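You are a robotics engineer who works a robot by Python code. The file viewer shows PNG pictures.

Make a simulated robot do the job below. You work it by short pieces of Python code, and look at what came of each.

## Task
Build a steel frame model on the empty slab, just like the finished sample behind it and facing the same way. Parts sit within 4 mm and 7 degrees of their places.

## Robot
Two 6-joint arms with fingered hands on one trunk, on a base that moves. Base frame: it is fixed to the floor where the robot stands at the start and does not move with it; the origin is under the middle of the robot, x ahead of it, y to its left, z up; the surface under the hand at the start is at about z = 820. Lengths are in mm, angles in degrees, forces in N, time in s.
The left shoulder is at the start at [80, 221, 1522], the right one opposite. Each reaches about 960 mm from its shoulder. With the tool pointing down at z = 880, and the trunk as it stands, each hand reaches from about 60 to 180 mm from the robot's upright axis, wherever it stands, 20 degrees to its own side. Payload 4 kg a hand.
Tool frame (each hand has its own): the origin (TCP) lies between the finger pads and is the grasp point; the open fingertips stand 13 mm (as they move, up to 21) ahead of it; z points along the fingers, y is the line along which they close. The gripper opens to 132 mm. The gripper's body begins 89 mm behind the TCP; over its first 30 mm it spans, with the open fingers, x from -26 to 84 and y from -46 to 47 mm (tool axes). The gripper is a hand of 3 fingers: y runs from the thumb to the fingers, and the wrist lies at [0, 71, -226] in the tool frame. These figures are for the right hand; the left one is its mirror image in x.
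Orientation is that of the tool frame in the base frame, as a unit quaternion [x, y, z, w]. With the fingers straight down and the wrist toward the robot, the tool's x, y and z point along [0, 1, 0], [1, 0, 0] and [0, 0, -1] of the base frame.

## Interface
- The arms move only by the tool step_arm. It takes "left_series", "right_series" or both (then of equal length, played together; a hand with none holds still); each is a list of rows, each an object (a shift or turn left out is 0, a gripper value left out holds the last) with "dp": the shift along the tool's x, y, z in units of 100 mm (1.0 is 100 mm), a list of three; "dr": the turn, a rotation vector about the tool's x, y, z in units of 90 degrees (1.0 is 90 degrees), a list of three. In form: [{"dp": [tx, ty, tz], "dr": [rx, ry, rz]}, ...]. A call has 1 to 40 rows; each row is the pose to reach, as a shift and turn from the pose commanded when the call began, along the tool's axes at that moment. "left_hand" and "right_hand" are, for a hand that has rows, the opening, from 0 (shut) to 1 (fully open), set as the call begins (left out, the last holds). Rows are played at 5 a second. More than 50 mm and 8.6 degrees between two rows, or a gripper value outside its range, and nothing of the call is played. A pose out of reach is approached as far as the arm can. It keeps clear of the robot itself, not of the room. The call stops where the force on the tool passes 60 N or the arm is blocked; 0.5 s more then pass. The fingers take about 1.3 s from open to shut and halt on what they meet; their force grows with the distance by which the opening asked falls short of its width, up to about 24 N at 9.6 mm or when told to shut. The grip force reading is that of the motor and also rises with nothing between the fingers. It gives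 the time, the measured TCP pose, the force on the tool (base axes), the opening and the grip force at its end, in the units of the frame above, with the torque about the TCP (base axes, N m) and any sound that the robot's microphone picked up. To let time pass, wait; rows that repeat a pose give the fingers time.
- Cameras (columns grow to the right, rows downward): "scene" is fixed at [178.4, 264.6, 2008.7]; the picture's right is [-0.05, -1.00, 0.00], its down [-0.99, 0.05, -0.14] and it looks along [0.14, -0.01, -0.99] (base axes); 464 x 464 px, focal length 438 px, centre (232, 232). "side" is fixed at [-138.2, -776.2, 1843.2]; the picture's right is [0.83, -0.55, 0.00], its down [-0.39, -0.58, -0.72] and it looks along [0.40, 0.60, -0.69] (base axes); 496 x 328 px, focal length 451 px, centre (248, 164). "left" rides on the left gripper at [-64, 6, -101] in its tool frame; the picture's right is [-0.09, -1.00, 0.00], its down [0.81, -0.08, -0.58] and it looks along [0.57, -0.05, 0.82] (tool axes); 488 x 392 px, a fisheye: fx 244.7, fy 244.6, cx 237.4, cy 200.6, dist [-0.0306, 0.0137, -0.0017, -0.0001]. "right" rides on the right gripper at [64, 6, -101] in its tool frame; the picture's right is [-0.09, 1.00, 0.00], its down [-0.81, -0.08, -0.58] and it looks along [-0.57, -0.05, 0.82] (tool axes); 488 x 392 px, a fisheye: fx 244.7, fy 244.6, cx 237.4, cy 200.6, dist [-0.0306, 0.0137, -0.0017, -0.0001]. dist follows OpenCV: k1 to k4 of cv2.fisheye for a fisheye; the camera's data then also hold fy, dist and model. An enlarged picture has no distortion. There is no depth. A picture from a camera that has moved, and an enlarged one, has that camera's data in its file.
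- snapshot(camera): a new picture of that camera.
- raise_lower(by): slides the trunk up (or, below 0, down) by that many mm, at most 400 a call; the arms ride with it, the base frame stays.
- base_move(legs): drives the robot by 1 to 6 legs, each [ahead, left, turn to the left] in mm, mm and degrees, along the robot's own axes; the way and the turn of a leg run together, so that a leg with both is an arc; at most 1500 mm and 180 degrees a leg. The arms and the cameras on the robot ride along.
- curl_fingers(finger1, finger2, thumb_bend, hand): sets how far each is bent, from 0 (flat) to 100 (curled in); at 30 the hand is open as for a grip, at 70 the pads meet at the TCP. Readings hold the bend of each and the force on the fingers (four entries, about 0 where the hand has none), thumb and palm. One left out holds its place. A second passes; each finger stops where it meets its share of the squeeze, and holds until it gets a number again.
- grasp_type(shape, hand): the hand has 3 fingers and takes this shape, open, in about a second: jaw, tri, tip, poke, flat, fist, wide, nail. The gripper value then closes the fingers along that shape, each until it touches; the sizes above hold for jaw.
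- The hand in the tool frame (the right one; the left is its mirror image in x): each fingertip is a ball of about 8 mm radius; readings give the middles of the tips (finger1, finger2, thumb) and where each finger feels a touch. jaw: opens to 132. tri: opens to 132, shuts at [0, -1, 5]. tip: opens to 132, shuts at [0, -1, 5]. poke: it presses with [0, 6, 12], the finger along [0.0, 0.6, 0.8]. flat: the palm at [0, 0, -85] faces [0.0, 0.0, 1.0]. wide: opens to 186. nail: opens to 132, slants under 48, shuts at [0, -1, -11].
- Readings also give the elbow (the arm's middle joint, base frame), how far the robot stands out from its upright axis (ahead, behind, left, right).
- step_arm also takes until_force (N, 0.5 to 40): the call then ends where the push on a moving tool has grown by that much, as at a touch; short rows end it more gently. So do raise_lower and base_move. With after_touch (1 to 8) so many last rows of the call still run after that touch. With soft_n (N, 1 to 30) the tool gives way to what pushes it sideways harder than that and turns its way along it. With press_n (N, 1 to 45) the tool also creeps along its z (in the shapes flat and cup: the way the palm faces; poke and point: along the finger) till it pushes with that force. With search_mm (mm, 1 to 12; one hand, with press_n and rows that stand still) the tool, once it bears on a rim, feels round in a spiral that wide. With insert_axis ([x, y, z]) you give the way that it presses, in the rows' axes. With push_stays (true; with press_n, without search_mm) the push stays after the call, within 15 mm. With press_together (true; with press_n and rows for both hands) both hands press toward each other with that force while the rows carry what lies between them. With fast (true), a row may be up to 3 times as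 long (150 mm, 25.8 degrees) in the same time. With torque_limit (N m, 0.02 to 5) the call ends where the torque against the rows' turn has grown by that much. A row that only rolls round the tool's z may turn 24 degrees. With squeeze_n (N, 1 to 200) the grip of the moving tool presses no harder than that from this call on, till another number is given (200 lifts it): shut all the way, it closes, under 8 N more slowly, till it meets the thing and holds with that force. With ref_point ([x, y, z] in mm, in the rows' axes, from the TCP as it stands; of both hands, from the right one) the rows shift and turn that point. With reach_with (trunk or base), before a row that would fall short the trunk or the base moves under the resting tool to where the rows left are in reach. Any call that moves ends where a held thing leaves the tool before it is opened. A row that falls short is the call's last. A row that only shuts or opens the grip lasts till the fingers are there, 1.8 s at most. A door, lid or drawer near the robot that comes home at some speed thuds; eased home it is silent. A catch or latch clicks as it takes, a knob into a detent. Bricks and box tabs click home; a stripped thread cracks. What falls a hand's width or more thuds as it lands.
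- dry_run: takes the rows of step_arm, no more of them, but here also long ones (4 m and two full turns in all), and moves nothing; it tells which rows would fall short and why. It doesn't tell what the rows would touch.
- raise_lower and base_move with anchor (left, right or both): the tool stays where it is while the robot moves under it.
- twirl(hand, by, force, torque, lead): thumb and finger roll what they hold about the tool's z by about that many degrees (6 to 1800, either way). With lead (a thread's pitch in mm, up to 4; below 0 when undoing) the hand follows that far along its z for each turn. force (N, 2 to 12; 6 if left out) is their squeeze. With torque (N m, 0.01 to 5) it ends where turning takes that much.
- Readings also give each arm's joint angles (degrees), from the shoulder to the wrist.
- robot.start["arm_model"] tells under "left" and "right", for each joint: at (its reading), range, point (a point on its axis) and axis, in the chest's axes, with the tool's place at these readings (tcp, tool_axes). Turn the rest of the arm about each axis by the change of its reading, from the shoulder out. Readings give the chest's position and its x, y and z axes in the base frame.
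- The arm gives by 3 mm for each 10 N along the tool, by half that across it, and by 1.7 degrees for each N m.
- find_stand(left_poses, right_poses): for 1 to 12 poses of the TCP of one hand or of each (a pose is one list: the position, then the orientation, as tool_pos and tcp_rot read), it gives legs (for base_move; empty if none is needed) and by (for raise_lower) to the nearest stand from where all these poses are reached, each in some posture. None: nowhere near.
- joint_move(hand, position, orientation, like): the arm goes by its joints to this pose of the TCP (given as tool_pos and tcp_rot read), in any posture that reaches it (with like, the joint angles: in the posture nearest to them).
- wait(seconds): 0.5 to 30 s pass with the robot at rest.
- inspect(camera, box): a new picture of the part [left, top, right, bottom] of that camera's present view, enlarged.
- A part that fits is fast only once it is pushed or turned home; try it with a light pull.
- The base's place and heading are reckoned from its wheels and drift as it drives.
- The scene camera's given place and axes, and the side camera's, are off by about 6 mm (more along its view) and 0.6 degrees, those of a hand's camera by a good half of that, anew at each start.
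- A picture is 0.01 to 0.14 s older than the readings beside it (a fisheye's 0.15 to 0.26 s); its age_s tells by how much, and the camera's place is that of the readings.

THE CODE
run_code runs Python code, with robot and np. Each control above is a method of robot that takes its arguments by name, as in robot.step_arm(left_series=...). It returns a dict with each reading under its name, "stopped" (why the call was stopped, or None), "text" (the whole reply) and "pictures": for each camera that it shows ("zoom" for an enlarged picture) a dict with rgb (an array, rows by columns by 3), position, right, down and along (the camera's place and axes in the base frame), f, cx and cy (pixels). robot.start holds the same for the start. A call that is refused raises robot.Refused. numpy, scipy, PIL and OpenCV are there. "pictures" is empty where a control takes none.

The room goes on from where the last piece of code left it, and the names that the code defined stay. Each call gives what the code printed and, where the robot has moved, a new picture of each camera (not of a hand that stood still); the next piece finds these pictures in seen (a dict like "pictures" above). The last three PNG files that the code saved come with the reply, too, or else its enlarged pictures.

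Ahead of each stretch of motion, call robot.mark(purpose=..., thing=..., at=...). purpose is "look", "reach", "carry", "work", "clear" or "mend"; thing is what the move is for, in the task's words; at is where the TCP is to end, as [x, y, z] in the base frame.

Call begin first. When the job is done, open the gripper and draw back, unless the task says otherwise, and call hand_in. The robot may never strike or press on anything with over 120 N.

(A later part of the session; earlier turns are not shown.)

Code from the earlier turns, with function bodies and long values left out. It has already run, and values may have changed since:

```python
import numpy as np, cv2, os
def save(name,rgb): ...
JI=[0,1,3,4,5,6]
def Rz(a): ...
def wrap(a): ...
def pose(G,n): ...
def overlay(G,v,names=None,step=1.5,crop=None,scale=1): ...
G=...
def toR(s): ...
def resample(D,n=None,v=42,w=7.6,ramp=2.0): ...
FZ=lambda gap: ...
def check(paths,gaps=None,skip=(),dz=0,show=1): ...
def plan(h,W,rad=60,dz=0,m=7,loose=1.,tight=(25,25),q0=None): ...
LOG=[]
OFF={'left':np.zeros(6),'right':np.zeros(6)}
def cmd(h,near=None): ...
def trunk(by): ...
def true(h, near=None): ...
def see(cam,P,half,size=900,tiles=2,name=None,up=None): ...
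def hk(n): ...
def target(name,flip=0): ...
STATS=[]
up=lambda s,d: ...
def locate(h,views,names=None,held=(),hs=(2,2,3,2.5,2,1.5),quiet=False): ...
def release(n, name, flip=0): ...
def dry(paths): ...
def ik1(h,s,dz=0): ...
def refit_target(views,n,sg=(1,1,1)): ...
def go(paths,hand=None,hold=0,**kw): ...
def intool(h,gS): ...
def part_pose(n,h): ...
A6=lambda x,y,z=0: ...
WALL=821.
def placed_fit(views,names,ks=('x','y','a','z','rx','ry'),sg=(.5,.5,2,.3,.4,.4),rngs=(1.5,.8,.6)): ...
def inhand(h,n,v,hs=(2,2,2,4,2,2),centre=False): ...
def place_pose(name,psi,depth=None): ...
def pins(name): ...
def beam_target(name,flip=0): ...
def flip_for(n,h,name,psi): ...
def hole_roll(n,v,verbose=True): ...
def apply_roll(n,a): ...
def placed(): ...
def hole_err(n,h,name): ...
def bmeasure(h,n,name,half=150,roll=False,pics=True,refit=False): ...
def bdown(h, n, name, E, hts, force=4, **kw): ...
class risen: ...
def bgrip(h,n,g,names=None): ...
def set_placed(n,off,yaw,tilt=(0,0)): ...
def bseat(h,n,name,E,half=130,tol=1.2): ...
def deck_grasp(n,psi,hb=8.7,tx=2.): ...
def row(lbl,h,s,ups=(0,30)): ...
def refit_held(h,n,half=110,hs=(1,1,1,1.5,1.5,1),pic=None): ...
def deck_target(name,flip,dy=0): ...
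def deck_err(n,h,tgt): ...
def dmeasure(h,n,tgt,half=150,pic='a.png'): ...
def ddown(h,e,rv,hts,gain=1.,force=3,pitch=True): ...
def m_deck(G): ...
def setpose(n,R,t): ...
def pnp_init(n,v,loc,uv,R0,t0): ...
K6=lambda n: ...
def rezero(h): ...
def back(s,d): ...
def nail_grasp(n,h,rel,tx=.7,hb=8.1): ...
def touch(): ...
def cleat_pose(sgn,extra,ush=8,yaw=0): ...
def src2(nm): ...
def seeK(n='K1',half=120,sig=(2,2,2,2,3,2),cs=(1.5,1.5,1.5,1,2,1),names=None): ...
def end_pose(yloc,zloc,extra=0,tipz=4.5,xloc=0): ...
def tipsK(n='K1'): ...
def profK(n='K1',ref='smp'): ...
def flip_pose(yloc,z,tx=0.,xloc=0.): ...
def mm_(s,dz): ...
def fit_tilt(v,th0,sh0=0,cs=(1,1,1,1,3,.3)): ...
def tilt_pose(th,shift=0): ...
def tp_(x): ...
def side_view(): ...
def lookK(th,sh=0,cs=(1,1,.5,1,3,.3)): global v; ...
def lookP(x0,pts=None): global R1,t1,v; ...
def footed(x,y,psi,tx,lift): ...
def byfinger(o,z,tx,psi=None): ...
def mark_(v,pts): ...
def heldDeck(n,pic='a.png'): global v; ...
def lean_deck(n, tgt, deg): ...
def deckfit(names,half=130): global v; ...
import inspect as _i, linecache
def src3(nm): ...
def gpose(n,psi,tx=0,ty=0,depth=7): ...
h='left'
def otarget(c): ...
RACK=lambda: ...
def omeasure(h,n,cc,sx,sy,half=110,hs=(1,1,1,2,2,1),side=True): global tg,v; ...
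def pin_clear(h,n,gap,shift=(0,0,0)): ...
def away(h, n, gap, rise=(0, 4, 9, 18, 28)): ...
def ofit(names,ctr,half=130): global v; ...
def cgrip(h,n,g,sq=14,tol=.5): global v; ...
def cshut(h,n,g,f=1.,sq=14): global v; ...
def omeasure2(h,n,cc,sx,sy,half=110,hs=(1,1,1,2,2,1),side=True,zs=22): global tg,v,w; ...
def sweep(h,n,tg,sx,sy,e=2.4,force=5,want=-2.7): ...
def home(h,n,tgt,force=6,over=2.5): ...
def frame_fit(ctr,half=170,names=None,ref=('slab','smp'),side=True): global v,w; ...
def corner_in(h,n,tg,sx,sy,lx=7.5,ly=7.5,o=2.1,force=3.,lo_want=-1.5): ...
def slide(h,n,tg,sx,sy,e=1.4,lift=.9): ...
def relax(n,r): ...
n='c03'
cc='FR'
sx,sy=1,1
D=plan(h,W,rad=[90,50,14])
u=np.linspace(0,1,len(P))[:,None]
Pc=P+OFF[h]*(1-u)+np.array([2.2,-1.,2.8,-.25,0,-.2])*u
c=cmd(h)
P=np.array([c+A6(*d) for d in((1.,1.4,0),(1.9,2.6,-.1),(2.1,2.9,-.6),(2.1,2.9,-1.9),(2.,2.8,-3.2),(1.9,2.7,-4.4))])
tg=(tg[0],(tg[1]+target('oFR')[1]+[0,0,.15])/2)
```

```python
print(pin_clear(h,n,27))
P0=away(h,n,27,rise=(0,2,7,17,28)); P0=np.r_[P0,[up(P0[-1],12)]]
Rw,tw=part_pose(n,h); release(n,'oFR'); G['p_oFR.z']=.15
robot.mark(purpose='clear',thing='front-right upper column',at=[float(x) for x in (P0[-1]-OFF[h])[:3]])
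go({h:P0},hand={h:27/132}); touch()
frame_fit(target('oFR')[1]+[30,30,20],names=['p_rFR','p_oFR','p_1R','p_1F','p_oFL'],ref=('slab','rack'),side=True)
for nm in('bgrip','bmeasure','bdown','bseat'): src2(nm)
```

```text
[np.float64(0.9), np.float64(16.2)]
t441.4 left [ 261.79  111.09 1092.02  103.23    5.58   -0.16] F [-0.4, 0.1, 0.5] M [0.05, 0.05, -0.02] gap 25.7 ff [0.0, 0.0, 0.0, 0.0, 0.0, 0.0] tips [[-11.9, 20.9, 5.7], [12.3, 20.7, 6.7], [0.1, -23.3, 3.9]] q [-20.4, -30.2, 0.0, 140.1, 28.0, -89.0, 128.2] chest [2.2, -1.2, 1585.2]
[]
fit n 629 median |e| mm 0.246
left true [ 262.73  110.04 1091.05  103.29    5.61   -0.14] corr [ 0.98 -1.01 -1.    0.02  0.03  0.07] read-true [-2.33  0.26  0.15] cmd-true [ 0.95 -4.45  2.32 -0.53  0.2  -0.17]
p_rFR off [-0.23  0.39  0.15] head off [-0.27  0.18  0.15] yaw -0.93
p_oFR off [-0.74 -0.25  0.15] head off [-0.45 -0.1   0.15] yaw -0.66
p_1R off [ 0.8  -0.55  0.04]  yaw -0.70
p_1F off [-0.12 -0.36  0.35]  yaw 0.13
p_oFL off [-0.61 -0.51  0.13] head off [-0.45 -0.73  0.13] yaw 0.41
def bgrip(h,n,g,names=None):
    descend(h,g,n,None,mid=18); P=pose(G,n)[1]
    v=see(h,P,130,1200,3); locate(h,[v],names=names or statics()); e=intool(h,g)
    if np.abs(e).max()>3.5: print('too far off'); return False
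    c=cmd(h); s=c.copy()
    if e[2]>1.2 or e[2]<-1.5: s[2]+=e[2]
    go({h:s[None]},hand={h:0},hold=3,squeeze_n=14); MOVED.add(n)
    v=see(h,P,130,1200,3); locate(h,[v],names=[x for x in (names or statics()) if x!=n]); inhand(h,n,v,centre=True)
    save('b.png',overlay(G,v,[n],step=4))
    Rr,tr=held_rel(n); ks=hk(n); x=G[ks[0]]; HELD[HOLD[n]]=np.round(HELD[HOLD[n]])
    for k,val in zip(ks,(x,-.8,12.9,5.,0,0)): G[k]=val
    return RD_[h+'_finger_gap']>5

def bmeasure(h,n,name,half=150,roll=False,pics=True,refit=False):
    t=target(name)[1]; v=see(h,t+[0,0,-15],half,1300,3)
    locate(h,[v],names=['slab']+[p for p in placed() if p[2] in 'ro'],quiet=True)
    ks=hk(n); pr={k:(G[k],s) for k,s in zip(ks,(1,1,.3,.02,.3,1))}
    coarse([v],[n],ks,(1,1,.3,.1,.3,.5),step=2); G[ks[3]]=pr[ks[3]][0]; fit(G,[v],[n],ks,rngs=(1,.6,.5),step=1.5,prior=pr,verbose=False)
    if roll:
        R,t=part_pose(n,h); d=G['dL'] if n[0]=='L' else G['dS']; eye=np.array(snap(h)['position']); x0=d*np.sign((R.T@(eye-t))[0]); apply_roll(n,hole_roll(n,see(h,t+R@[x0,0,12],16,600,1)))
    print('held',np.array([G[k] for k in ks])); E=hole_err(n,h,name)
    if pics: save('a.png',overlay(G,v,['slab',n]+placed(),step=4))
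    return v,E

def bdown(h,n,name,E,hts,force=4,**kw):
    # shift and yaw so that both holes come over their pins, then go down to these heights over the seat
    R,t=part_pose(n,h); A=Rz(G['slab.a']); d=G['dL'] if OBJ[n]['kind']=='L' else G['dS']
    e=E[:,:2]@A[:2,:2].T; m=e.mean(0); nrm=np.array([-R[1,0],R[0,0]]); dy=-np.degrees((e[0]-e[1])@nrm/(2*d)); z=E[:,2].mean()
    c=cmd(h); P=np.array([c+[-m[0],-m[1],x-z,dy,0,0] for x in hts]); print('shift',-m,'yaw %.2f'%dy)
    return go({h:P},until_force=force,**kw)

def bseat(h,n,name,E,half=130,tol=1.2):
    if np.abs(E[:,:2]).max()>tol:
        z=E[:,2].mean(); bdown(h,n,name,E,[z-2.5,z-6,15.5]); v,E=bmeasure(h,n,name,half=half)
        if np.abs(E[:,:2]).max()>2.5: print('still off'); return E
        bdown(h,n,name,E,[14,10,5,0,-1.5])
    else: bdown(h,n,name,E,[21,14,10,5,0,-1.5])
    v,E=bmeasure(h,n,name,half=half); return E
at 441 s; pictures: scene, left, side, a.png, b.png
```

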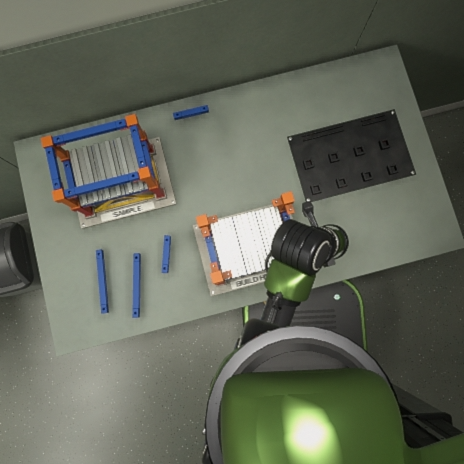

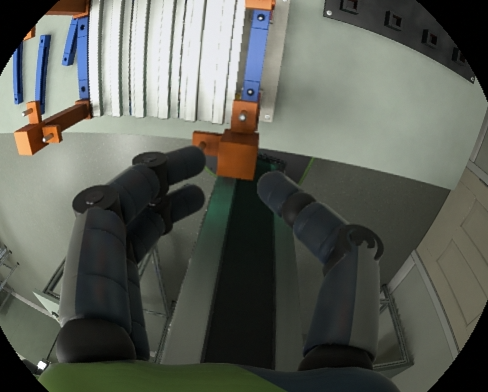

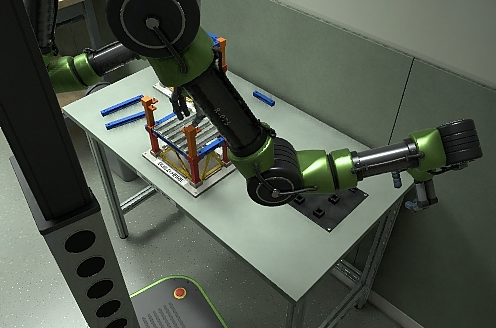

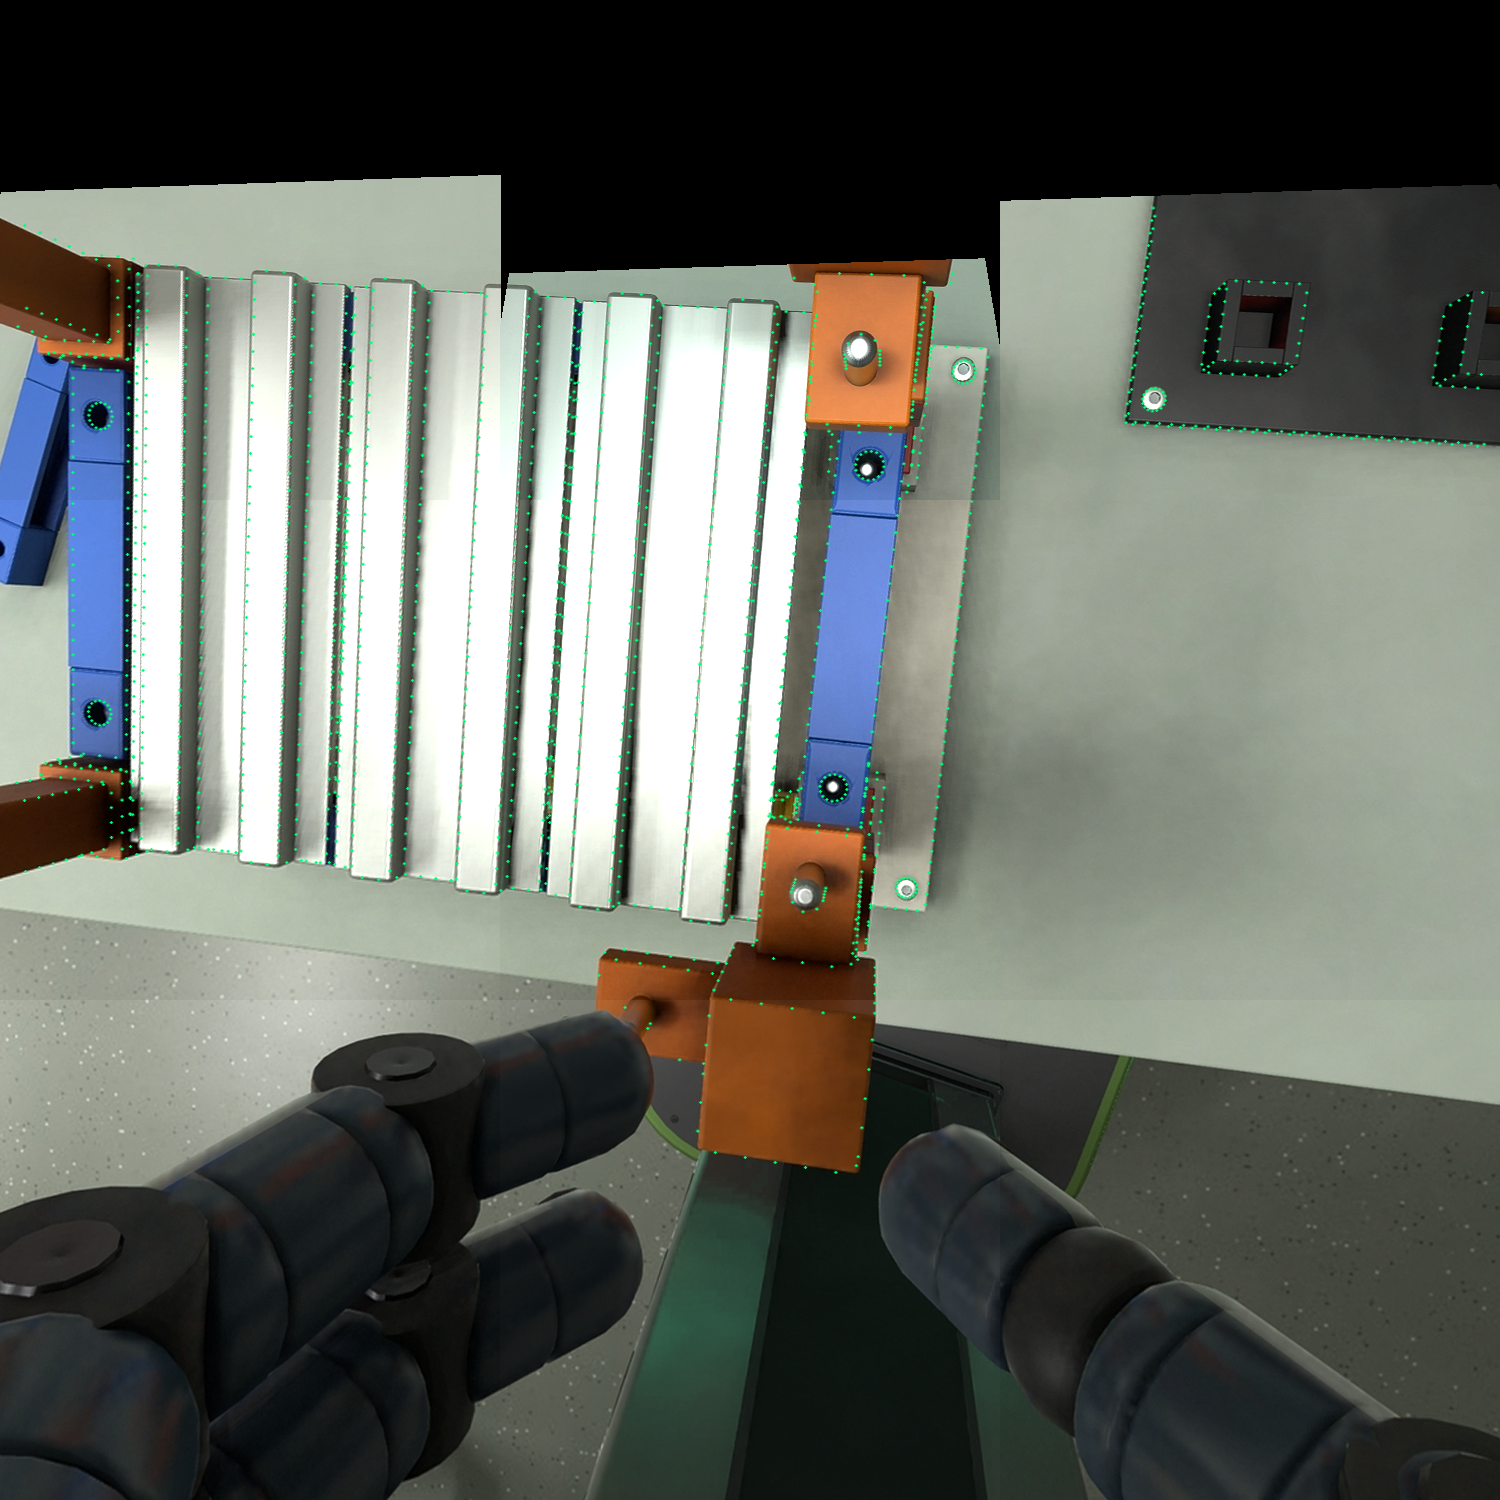

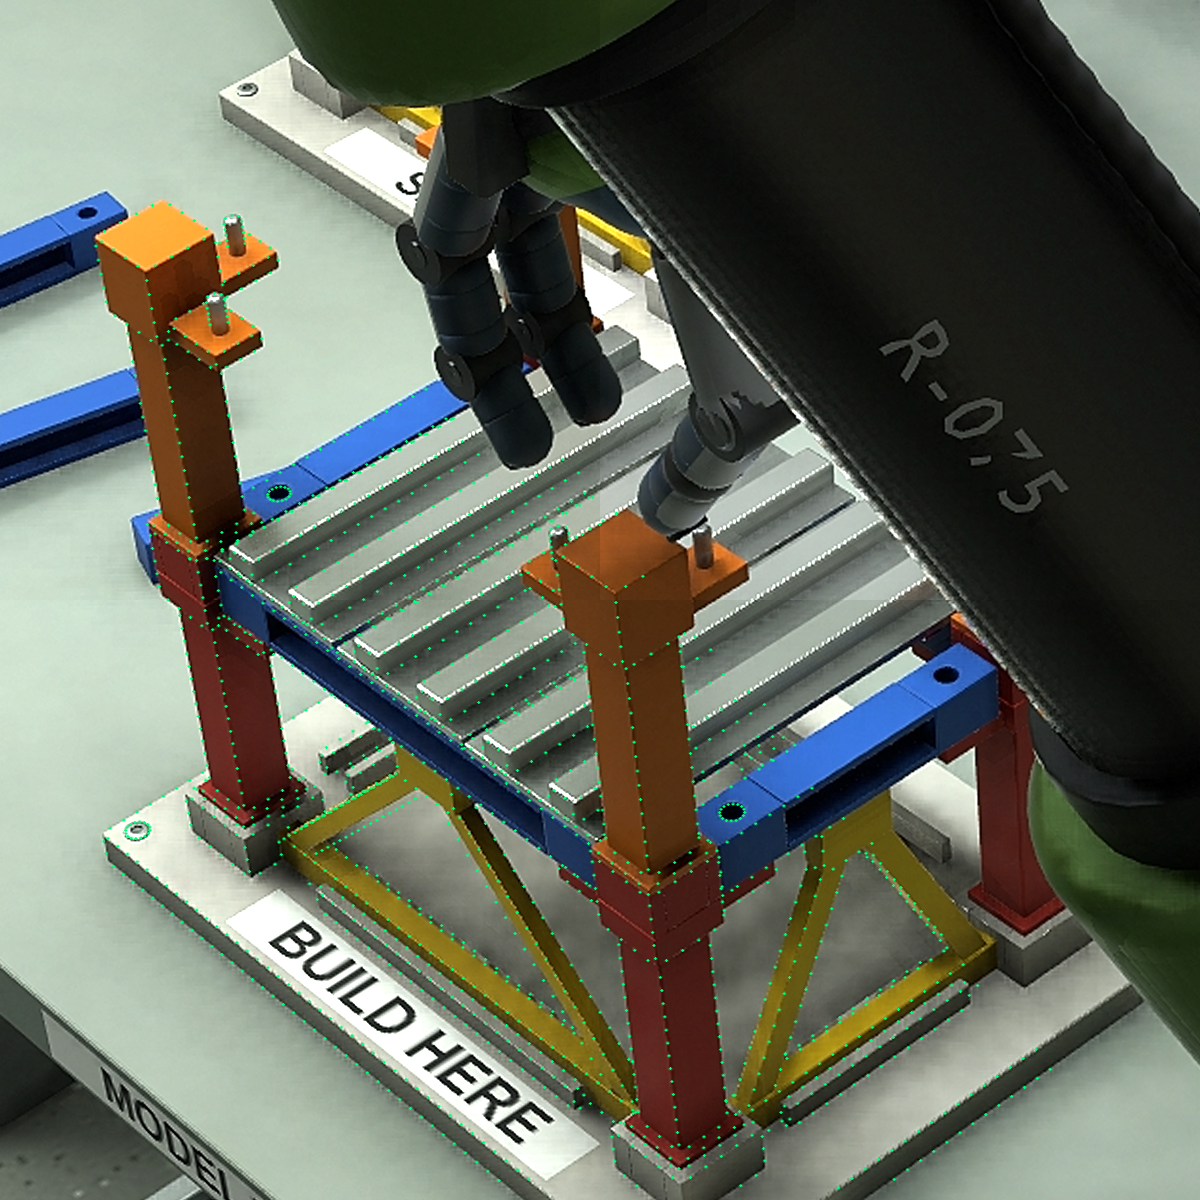

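```python
src2('hole_err')
def finger(gap): return [(gap/2+8,FZ(gap)),(37+gap*.25,-44),(32,-88)]
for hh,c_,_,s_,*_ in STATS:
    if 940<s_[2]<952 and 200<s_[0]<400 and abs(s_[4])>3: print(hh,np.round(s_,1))
print(WALL,pose(G,'S2')[1]@Rz(12.15)[:,0],G['S2.a'])
def bpose(n,psi,tx=0,ty=0,depth=5.5):
    R,t=pose(G,n); s=np.array([0,0,0,psi,tx,ty],float); s[:3]=t+R@[0,0,G['mH']-depth]-toR(s)@[0,0,4.5]; return s
for dz in(-130,-145,-160,-175,-190):
    for tx in(-5,0):
        print(dz,tx,' | '.join('%d: %5.1f/%5.1f'%(ps,*[ik1(h,up(bpose('S2',ps,tx),u),dz)[1] for u in(0,30)]) for ps in(180,183,186,188,191,194,200,203)))
for dz in(-190,-220,-250,-280,-310):
    print(dz,' | '.join('tx%d: %5.1f/%5.1f'%(tx,*[ik1(h,up(bpose('S2',11,tx),u),dz)[1] for u in(0,30)]) for tx in(-5,0,5,10,15)))
```

```text
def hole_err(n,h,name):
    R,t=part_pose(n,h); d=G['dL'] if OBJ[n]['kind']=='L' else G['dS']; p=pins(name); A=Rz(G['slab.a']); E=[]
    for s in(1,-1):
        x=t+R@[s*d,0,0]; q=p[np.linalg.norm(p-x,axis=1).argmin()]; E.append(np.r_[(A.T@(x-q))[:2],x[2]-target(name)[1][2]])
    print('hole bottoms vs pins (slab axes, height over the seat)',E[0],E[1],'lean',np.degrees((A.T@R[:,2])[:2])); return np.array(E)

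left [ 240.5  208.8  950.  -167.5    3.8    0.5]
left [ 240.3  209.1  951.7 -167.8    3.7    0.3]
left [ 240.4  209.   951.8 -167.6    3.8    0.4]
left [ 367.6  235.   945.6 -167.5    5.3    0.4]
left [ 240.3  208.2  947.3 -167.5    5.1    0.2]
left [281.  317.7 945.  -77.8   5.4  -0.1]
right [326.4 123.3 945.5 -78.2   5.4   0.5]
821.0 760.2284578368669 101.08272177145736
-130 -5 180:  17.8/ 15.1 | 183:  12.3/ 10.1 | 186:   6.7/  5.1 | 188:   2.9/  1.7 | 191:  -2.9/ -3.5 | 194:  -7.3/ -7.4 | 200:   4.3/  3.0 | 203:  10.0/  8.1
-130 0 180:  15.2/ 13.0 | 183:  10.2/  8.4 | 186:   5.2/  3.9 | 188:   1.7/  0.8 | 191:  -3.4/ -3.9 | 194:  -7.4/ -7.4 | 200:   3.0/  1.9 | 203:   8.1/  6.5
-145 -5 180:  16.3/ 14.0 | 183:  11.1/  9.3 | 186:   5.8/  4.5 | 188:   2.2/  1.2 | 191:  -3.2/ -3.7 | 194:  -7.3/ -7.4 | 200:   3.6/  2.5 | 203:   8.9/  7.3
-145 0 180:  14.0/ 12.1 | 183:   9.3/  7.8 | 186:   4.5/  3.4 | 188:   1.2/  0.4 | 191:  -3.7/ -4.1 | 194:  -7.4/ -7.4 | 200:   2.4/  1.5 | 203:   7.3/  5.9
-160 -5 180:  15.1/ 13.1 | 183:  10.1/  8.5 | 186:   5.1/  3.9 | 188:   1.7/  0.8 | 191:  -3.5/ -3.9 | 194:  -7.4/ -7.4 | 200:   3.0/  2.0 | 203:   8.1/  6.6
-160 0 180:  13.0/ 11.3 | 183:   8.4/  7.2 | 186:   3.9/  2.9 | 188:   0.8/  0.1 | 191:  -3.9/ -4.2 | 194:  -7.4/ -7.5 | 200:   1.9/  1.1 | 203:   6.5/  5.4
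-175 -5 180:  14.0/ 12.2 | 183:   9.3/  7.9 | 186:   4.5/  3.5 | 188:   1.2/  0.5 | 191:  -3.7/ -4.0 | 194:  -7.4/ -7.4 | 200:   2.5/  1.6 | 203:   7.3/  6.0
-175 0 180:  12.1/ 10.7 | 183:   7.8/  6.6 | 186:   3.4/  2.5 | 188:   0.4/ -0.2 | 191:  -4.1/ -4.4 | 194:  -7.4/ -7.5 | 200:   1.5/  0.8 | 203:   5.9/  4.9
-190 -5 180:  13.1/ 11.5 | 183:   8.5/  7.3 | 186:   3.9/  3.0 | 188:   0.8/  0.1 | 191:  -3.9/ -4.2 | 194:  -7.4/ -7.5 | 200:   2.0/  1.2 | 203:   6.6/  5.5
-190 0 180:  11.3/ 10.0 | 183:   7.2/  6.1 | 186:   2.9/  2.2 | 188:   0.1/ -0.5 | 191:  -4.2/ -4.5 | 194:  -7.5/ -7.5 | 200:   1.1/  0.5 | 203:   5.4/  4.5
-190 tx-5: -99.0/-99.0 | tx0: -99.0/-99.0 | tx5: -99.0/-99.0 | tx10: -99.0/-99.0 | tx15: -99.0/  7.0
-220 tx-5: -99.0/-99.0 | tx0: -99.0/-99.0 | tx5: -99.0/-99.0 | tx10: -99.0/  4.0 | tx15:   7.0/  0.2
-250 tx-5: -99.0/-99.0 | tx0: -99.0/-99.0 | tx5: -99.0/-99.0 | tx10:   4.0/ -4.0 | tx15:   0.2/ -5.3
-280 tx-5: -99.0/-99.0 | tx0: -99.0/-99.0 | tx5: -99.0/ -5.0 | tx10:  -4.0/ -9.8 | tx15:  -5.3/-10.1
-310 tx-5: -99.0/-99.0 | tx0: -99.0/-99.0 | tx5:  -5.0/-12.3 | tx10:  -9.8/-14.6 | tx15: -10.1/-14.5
at 441 s; pictures: none, as the robot has not moved
```

```python
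n='S2'; DZ=135
g=bpose(n,186,-3); g[:3]+=A6(-2,0)[:3]; hv=up(g,34+DZ)+A6(-6,0); s=true(h)
print(ik1(h,g,-DZ))
W=[s,np.array([400,190,1110,135,0,0]),np.array([560,290,1070,168,-3,0]),hv]
D=plan(h,W,rad=100,m=5); P=resample(D,ramp=2,v=46); check({h:P},{h:30},show=1); check({h:np.array([up(hv,-DZ),up(g,10),g])},{h:30},dz=-DZ,show=1,skip=['S2'])
u=np.linspace(0,1,len(P))[:,None]; Pc=P+OFF[h]*(1-u)+np.array([1,-3,2.5,-.3,.1,0])*u; dry({h:Pc})
```

```text
(array([ 14.76,  29.82,   0.  ,  52.03,   9.4 , -39.68, 166.32]), np.float64(5.676981775043487))
Traceback (most recent call last):
  File "code310", line 5, in <module>
    D=plan(h,W,rad=100,m=5); P=resample(D,ramp=2,v=46); check({h:P},{h:30},show=1); check({h:np.array([up(hv,-DZ),up(g,10),g])},{h:30},dz=-DZ,show=1,skip=['S2'])
                                                        ~~~~~^^^^^^^^^^^^^^^^^^^^^
TypeError: finger() takes 1 positional argument but 2 were given
at 441 s; pictures: none, as the robot has not moved
```

```python
import re
s_=''.join(linecache.cache['code33'][2]); m=re.search(r'^def finger\(.*?(?=^\S)',s_+'\nX',re.M|re.S); exec(m.group(0))
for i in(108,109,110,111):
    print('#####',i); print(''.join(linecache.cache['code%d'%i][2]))
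print(finger(30,-1))
```

```text
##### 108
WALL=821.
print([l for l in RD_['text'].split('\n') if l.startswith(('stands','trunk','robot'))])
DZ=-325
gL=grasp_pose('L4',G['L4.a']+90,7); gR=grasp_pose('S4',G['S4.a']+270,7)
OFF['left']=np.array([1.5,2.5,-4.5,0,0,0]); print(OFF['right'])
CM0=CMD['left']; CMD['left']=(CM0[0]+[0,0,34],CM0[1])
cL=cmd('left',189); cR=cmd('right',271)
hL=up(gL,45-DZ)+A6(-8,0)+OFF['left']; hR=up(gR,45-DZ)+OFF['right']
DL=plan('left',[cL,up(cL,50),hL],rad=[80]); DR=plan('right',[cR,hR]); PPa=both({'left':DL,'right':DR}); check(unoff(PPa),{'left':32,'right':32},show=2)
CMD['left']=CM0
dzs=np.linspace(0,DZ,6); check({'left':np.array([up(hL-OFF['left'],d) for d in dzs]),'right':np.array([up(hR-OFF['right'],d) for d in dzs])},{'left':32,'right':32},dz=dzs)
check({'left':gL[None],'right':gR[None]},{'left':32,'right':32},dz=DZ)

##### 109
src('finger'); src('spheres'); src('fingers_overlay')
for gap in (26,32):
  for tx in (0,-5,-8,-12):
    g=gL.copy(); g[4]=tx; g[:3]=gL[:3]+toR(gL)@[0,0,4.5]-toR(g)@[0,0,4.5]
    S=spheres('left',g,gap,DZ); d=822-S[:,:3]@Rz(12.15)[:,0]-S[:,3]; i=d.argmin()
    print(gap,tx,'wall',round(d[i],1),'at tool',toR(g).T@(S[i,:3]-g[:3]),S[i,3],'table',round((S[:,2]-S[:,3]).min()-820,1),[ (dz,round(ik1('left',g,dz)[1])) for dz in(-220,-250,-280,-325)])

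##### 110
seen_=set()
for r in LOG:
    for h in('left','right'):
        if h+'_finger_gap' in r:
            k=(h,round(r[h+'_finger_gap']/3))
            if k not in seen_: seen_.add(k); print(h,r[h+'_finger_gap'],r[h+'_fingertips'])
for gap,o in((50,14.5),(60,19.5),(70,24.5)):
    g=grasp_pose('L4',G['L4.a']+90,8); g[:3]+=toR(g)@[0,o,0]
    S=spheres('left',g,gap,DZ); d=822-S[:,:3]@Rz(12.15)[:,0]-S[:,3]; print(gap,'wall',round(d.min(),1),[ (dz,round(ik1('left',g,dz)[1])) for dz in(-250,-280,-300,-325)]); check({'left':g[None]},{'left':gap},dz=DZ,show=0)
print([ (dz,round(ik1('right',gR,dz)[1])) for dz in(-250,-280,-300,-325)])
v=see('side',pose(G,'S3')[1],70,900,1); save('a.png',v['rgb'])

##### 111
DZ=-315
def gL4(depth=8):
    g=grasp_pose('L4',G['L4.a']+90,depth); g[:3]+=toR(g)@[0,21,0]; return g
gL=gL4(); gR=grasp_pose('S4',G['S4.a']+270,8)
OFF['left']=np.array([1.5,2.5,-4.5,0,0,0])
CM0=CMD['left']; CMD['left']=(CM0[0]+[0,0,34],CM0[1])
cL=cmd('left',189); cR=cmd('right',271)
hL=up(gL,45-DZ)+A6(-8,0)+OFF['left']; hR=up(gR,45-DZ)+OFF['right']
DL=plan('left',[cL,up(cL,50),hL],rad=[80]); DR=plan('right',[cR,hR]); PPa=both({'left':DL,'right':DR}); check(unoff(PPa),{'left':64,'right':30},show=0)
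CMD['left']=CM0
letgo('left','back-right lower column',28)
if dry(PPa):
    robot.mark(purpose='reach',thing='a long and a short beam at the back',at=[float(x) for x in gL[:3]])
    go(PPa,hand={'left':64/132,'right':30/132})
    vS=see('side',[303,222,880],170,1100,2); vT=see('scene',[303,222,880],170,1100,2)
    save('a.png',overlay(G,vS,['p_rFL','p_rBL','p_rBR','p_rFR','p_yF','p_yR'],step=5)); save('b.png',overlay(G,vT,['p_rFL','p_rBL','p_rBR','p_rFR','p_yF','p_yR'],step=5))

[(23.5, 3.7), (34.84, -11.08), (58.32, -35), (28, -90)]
at 441 s; pictures: none, as the robot has not moved
```

```python
def gS2(psi=186.5,depth=7.3,o=25):
    g=bpose('S2',psi,0,0,depth); g[:3]+=toR(g)@[0,o,0]; return g
for dz in(-90,-105,-120,-135):
    print(dz,[(ps,round(ik1(h,gS2(ps),dz)[1],1),round(ik1(h,up(gS2(ps),30),dz)[1],1)) for ps in(185,186.5,188)],None if ik1(h,gS2(),dz)[0] is None else np.round(ik1(h,gS2(),dz)[0][JI]))
seen_=set()
for r_ in LOG:
    if 'left_finger_gap' in r_ and r_['left_finger_gap']>44:
        k=round(r_['left_finger_gap']/4)
        if k not in seen_: seen_.add(k); print(r_['left_finger_gap'],r_['left_fingertips'])
DZ=115; g=gS2(); hv=up(g,36+DZ)+A6(-8,0); s=true(h)
W=[s,np.array([400,190,1110,135,0,0]),np.array([555,290,1065,168,0,0]),hv]
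D=plan(h,W,rad=100,m=5); P=resample(D,ramp=2,v=46); check({h:P},{h:72},show=1); check({h:np.array([up(hv,-DZ),up(g,10),g])},{h:72},dz=-DZ,show=1,skip=['S2'])
u=np.linspace(0,1,len(P))[:,None]; Pc=P+OFF[h]*(1-u)+np.array([1,-3,2.5,-.3,.1,0])*u; dry({h:Pc})
```

```text
-90 [(185, np.float64(9.2), np.float64(7.2)), (186.5, np.float64(6.3), np.float64(4.6)), (188, np.float64(3.3), np.float64(1.9))] [ 15.  31.  43.  10. -35. 166.]
-105 [(185, np.float64(8.1), np.float64(6.4)), (186.5, np.float64(5.3), np.float64(3.9)), (188, np.float64(2.5), np.float64(1.4))] [ 15.  29.  48.   9. -38. 167.]
-120 [(185, np.float64(7.2), np.float64(5.8)), (186.5, np.float64(4.6), np.float64(3.4)), (188, np.float64(1.9), np.float64(1.0))] [ 15.  28.  53.   8. -41. 167.]
-135 [(185, np.float64(6.4), np.float64(5.2)), (186.5, np.float64(3.9), np.float64(2.9)), (188, np.float64(1.4), np.float64(0.7))] [ 15.  27.  57.   8. -45. 168.]
132.0 [[-11.8, 73.4, 4.5], [12.0, 74.4, 4.9], [-0.1, -74.5, 3.5]]
63.1 [[-11.6, 39.6, 5.2], [11.6, 39.4, 4.7], [-0.1, -41.3, 4.2]]
46.2 [[-13.0, 31.1, 5.4], [11.9, 30.2, 3.9], [0.4, -32.3, 4.0]]
123.7 [[-11.6, 69.4, 5.8], [12.0, 68.2, 4.8], [0.2, -70.2, 3.8]]
109.9 [[-11.8, 60.2, 6.5], [11.8, 62.8, 4.7], [-0.3, -62.5, 4.9]]
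88.6 [[-12.2, 52.1, 5.2], [12.2, 51.5, 5.9], [0.1, -49.8, 4.6]]
184.6 [[-12.3, 101.7, -11.9], [12.3, 101.9, -12.2], [0.4, -101.1, -13.2]]
154.5 [[-12.3, 84.2, -1.2], [12.3, 84.7, -0.4], [-0.5, -85.7, -3.3]]
143.7 [[-12.6, 80.2, 2.2], [12.5, 80.4, 2.1], [-0.5, -80.3, 1.1]]
118.8 [[-11.8, 63.5, 7.3], [12.6, 64.0, 5.9], [0.2, -62.3, 5.7]]
50.3 [[-12.5, 32.8, 4.2], [12.0, 34.4, 4.5], [0.4, -34.3, 4.4]]
128.9 [[-12.4, 69.9, 6.0], [11.9, 71.4, 5.8], [0.2, -74.0, 3.5]]
 0 | l [ 271  115 1092  105    5    0] q[-18 -29 139  29 -90 128] m  8   33 p_oFR | arms 295
 1 | l [ 295  129 1095  111    4    0] q[-12 -26 138  29 -91 129] m  9   42 p_oFR | arms 302
 2 | l [ 327  147 1100  118    3    0] q[ -5 -22 136  30 -91 130] m 11   45 p_oBR | arms 302
 3 | l [ 359  166 1102  125    2    0] q[  0 -18 134  30 -91 133] m 13   34 p_oBR | arms 302
 4 | l [ 392  186 1102  133    1    0] q[  3 -14 130  29 -89 136] m 14   40 p_oBR | arms 302
 5 | l [ 426  207 1099  140    0    0] q[  6 -10 126  27 -86 140] m 18   68 p_oBR | arms 302
 6 | l [ 460  229 1092  148    0    0] q[  8  -6 121  25 -83 144] m 22   83 p_oBR | arms 302
 7 | l [ 496  252 1082  155    0    0] q[ 10  -2 114  22 -79 148] m 24   96 p_oBL | arms 302
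 8 | l [ 532  275 1068  163    0    0] q[ 11   3 107  19 -74 152] m 20  115 p_oFL | arms 302
 9 | l [ 567  298 1051  169    0    0] q[ 12   8  98  16 -69 156] m 16  108 p_oFL | arms 302
10 | l [ 601  321 1031  176    0    0] q[ 13  13  88  13 -63 160] m 12   92 wall | arms 302
11 | l [ 633  343 1009  181    0    0] q[ 14  18  77  10 -56 164] m  8   54 wall | arms 302
12 | l [657 360 992 185   0   0] q[ 15  23  67   8 -51 168] m  4   26 wall | arms 302
13 | l [665 365 986 186   0   0] q[ 15  25  63   7 -49 169] m  3   17 wall | arms 302
{'left m': (3.3, 13), 'left': (16.9, 'wall', 13), 'arms': (295, 0)}
 0 | l [665 365 871 186   0   0] q[ 15  25  63   7 -49 169] m  3   17 wall | r [ 542 -403  961 -103    0    0] q[  29   21   84   42 -112   88] m  3  128 table | arms 302
 1 | l [673 367 845 186   0   0] q[ 15  28  54   8 -43 168] m  4    9 wall | r [ 542 -403  961 -103    0    0] q[  29   21   84   42 -112   88] m  3  128 table | arms 302
 2 | l [673 367 835 186   0   0] q[ 15  28  51   8 -40 167] m  5    2 table | r [ 542 -403  961 -103    0    0] q[  29   21   84   42 -112   88] m  3  128 table | arms 302
{'left m': (3.3, 0), 'left': (1.8, 'table', 2), 'right m': (3.0, 0), 'right': (127.9, 'table', 0), 'arms': (302, 0)}
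['every row is in reach']
at 441 s; pictures: scene, side
```

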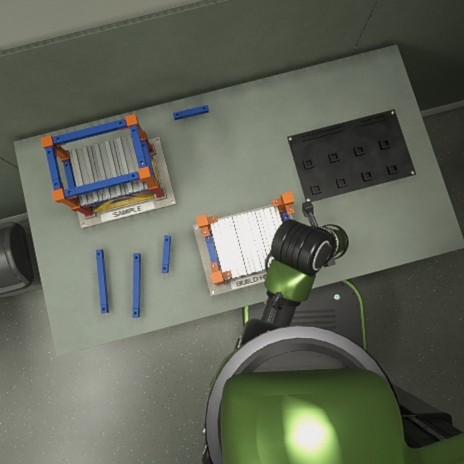

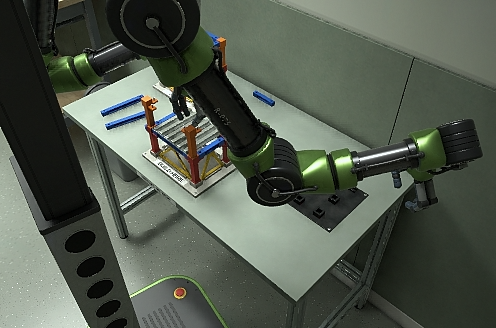

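```python
DZ=100; g=gS2(); hv=up(g,34+DZ)+A6(-7,0); hv[3]=185
W=[s,np.array([400,190,1105,135,0,0]),np.array([555,290,1060,168,0,0]),hv]
D=plan(h,W,rad=100,m=5); P=resample(D,ramp=2.5,v=46); check({h:P},{h:72},show=0)
u=np.linspace(0,1,len(P))[:,None]; Pc=P+OFF[h]*(1-u)+np.array([1,-3,2.5,-.3,.1,0])*u
WALLS=['smp','s_rFR','s_rBR','s_oBR','s_oFR','s_1R','s_yR','rack','slab','p_rBL','p_rBR']
if dry({h:Pc}):
    robot.mark(purpose='reach',thing='top right beam',at=[float(x) for x in g[:3]])
    go({h:Pc},hand={h:72/132})
    v=see(h,pose(G,n)[1]+[-60,30,0],200,1400,3); locate(h,[v],names=WALLS+['S2']); intool(h,hv)
    if abs(true(h)[2]-hv[2])<8 and np.abs(true(h)[:2]-hv[:2]).max()<6:
        trunk(-DZ)
        v=see(h,pose(G,n)[1]+[-50,30,0],170,1400,3); locate(h,[v],names=WALLS+['S2']); refit_target([v],n); g=gS2(); intool(h,g)
    save('a.png',overlay(G,v,WALLS+['S2'],step=4))
```

```text
{'left m': (6.2, 14), 'left': (16.1, 'wall', 14), 'arms': (293, 0)}
['every row is in reach']
t444.9 left [ 663.24  366.    968.38 -175.06    0.35    0.46] F [0.6, 0.2, 0.2] M [0.01, -0.03, 0.03] gap 72.7 ff [0.0, 0.0, 0.0, 0.0, 0.0, 0.0] tips [[-11.4, 44.0, 5.6], [11.5, 43.2, 5.0], [0.0, -45.6, 4.3]] q [15.4, 24.7, 0.0, 60.8, 9.7, -46.5, 165.5] chest [3.0, -0.1, 1585.2]
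fit n 1402 median |e| mm 0.132
left true [ 661.8   364.54  968.07 -175.37    0.48    0.26] corr [-0.84 -1.73 -0.08  0.19  0.14 -0.31] read-true [2.   0.56 1.13] cmd-true [ 5.54 -1.99  3.19  0.07 -0.38 -0.26]
tool off by (tool axes) [0.61 4.61 0.69] [-0.37  0.48  0.26]
t446.6 left [ 662.72  366.4   868.07 -174.91    0.33    0.36] F [0.0, -0.3, 0.1] M [-0.03, 0.01, 0.02] gap 72.7 ff [0.0, 0.1, 0.0, 0.0, 0.0, 0.1] tips [[-11.4, 44.0, 5.6], [11.5, 43.2, 5.0], [0.0, -45.6, 4.3]] q [15.4, 24.7, 0.0, 60.9, 9.7, -46.4, 165.5] chest [4.0, -1.0, 1485.3]
t446.6 right [ 542.68 -402.38  976.5  -102.94   -0.31   -0.06] F [0.4, -0.1, -0.2] M [0.02, 0.01, 0.02] gap 42.3 ff [0.0, 0.0, 0.1, 0.0, 0.0, 0.0] tips [[12.0, 29.8, -11.0], [-11.5, 28.7, -11.2], [0.0, -30.8, -11.5]] q [29.6, 20.9, 0.0, 84.5, 42.2, -112.3, 87.6] chest [4.0, -1.0, 1485.3]
trunk moved -99.90000000000009
fit n 635 median |e| mm 0.106
left true [ 662.99  365.79  869.46 -174.96    0.18    0.45] corr [ 0.04 -0.47  1.27 -0.08 -0.16 -0.05] read-true [ 0.71  0.11 -0.96] cmd-true [ 4.35 -3.24  1.79 -0.34 -0.08 -0.45]
S2 moved in my model by [-0.08  0.1   0.1 ]
tool off by (tool axes) [  0.19  10.2  -34.71] [-1.46  0.18  0.45]
at 447 s; pictures: scene, right, left, side, a.png
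```

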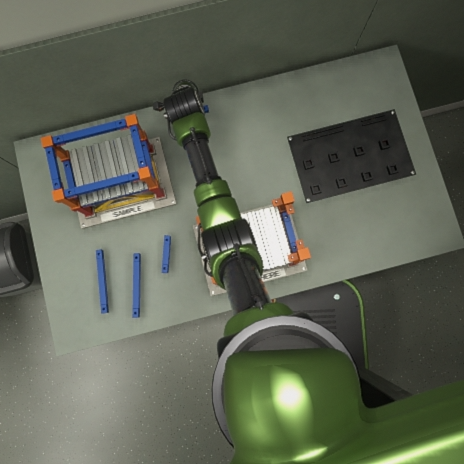

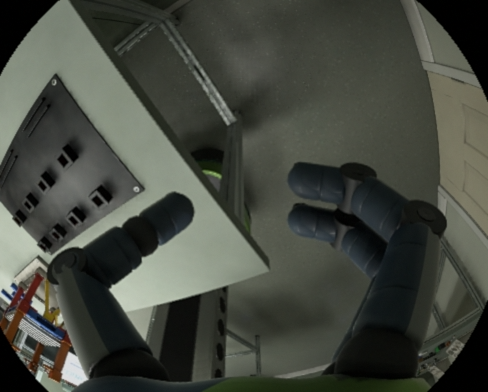

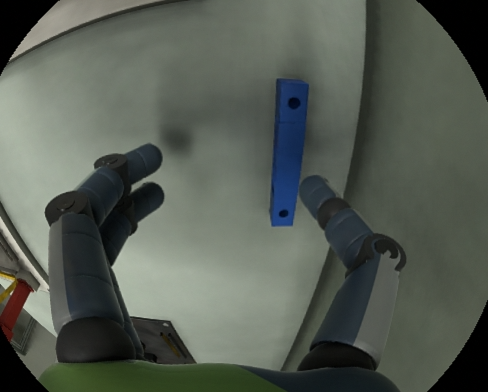

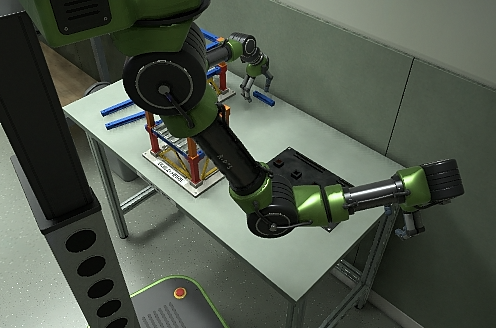

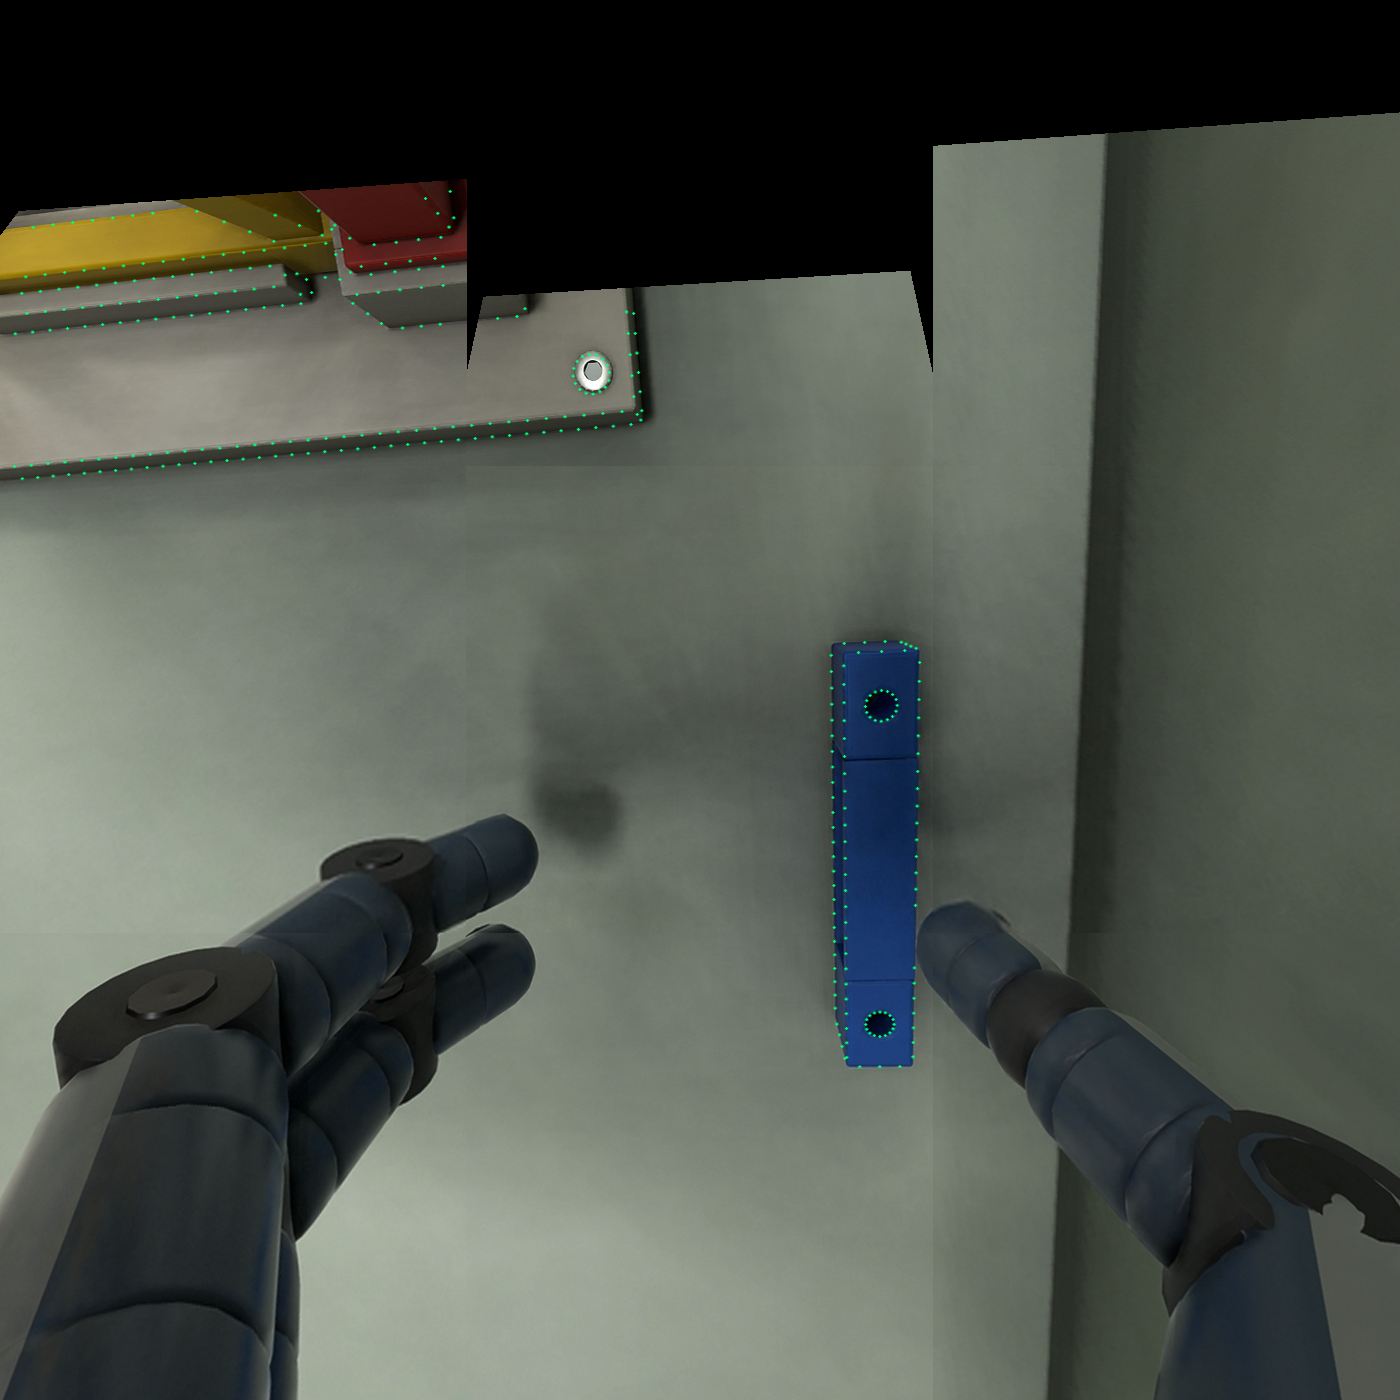

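```python
c=cmd(h,186); gg=g+OFF[h]; gg[3]=c[3]+wrap(gg[3]-c[3])
P=np.array([c*.6+up(gg,26)*.4,up(gg,26)*.9+c*.1,up(gg,20),up(gg,13),up(gg,7),up(gg,3),up(gg,.7)]); check({h:P-OFF[h]},{h:72},show=0)
go({h:P},until_force=3,hold=1); touch()
v=see(h,pose(G,n)[1]+[-50,30,0],170,1400,3); locate(h,[v],names=WALLS+['S2']); intool(h,g); save('a.png',overlay(G,v,WALLS+['S2'],step=4))
```

```text
{'left m': (4.5, 1), 'left': (2.5, 'table', 6), 'arms': (302, 0)}
t448.9 left [ 671.49  367.63  833.89 -173.85    0.22   -0.26] F [0.2, -0.4, 0.9] M [-0.03, 0.03, 0.01] gap 72.3 ff [1.3, 0.2, 0.1, 0.0, 0.1, 0.1] tips [[-11.4, 44.0, 5.6], [11.5, 43.2, 5.0], [0.0, -45.6, 4.3]] q [14.8, 28.7, 0.0, 48.4, 8.9, -37.7, 166.1] chest [3.5, -1.1, 1485.3]
['left_touch: [[-10.1, 45.2, 13.9], -, -]']
fit n 442 median |e| mm 0.116
left true [ 672.82  366.4   834.88 -173.86    0.17   -0.22] corr [ 1.25 -1.16  0.94 -0.04 -0.05 -0.01] read-true [ 0.18 -0.7  -0.48] cmd-true [ 4.63 -2.5   2.37  0.02 -0.25 -0.24]
tool off by (tool axes) [ 0.7   0.37 -0.12] [-0.36  0.17 -0.22]
at 449 s; pictures: scene, left, side, a.png
```

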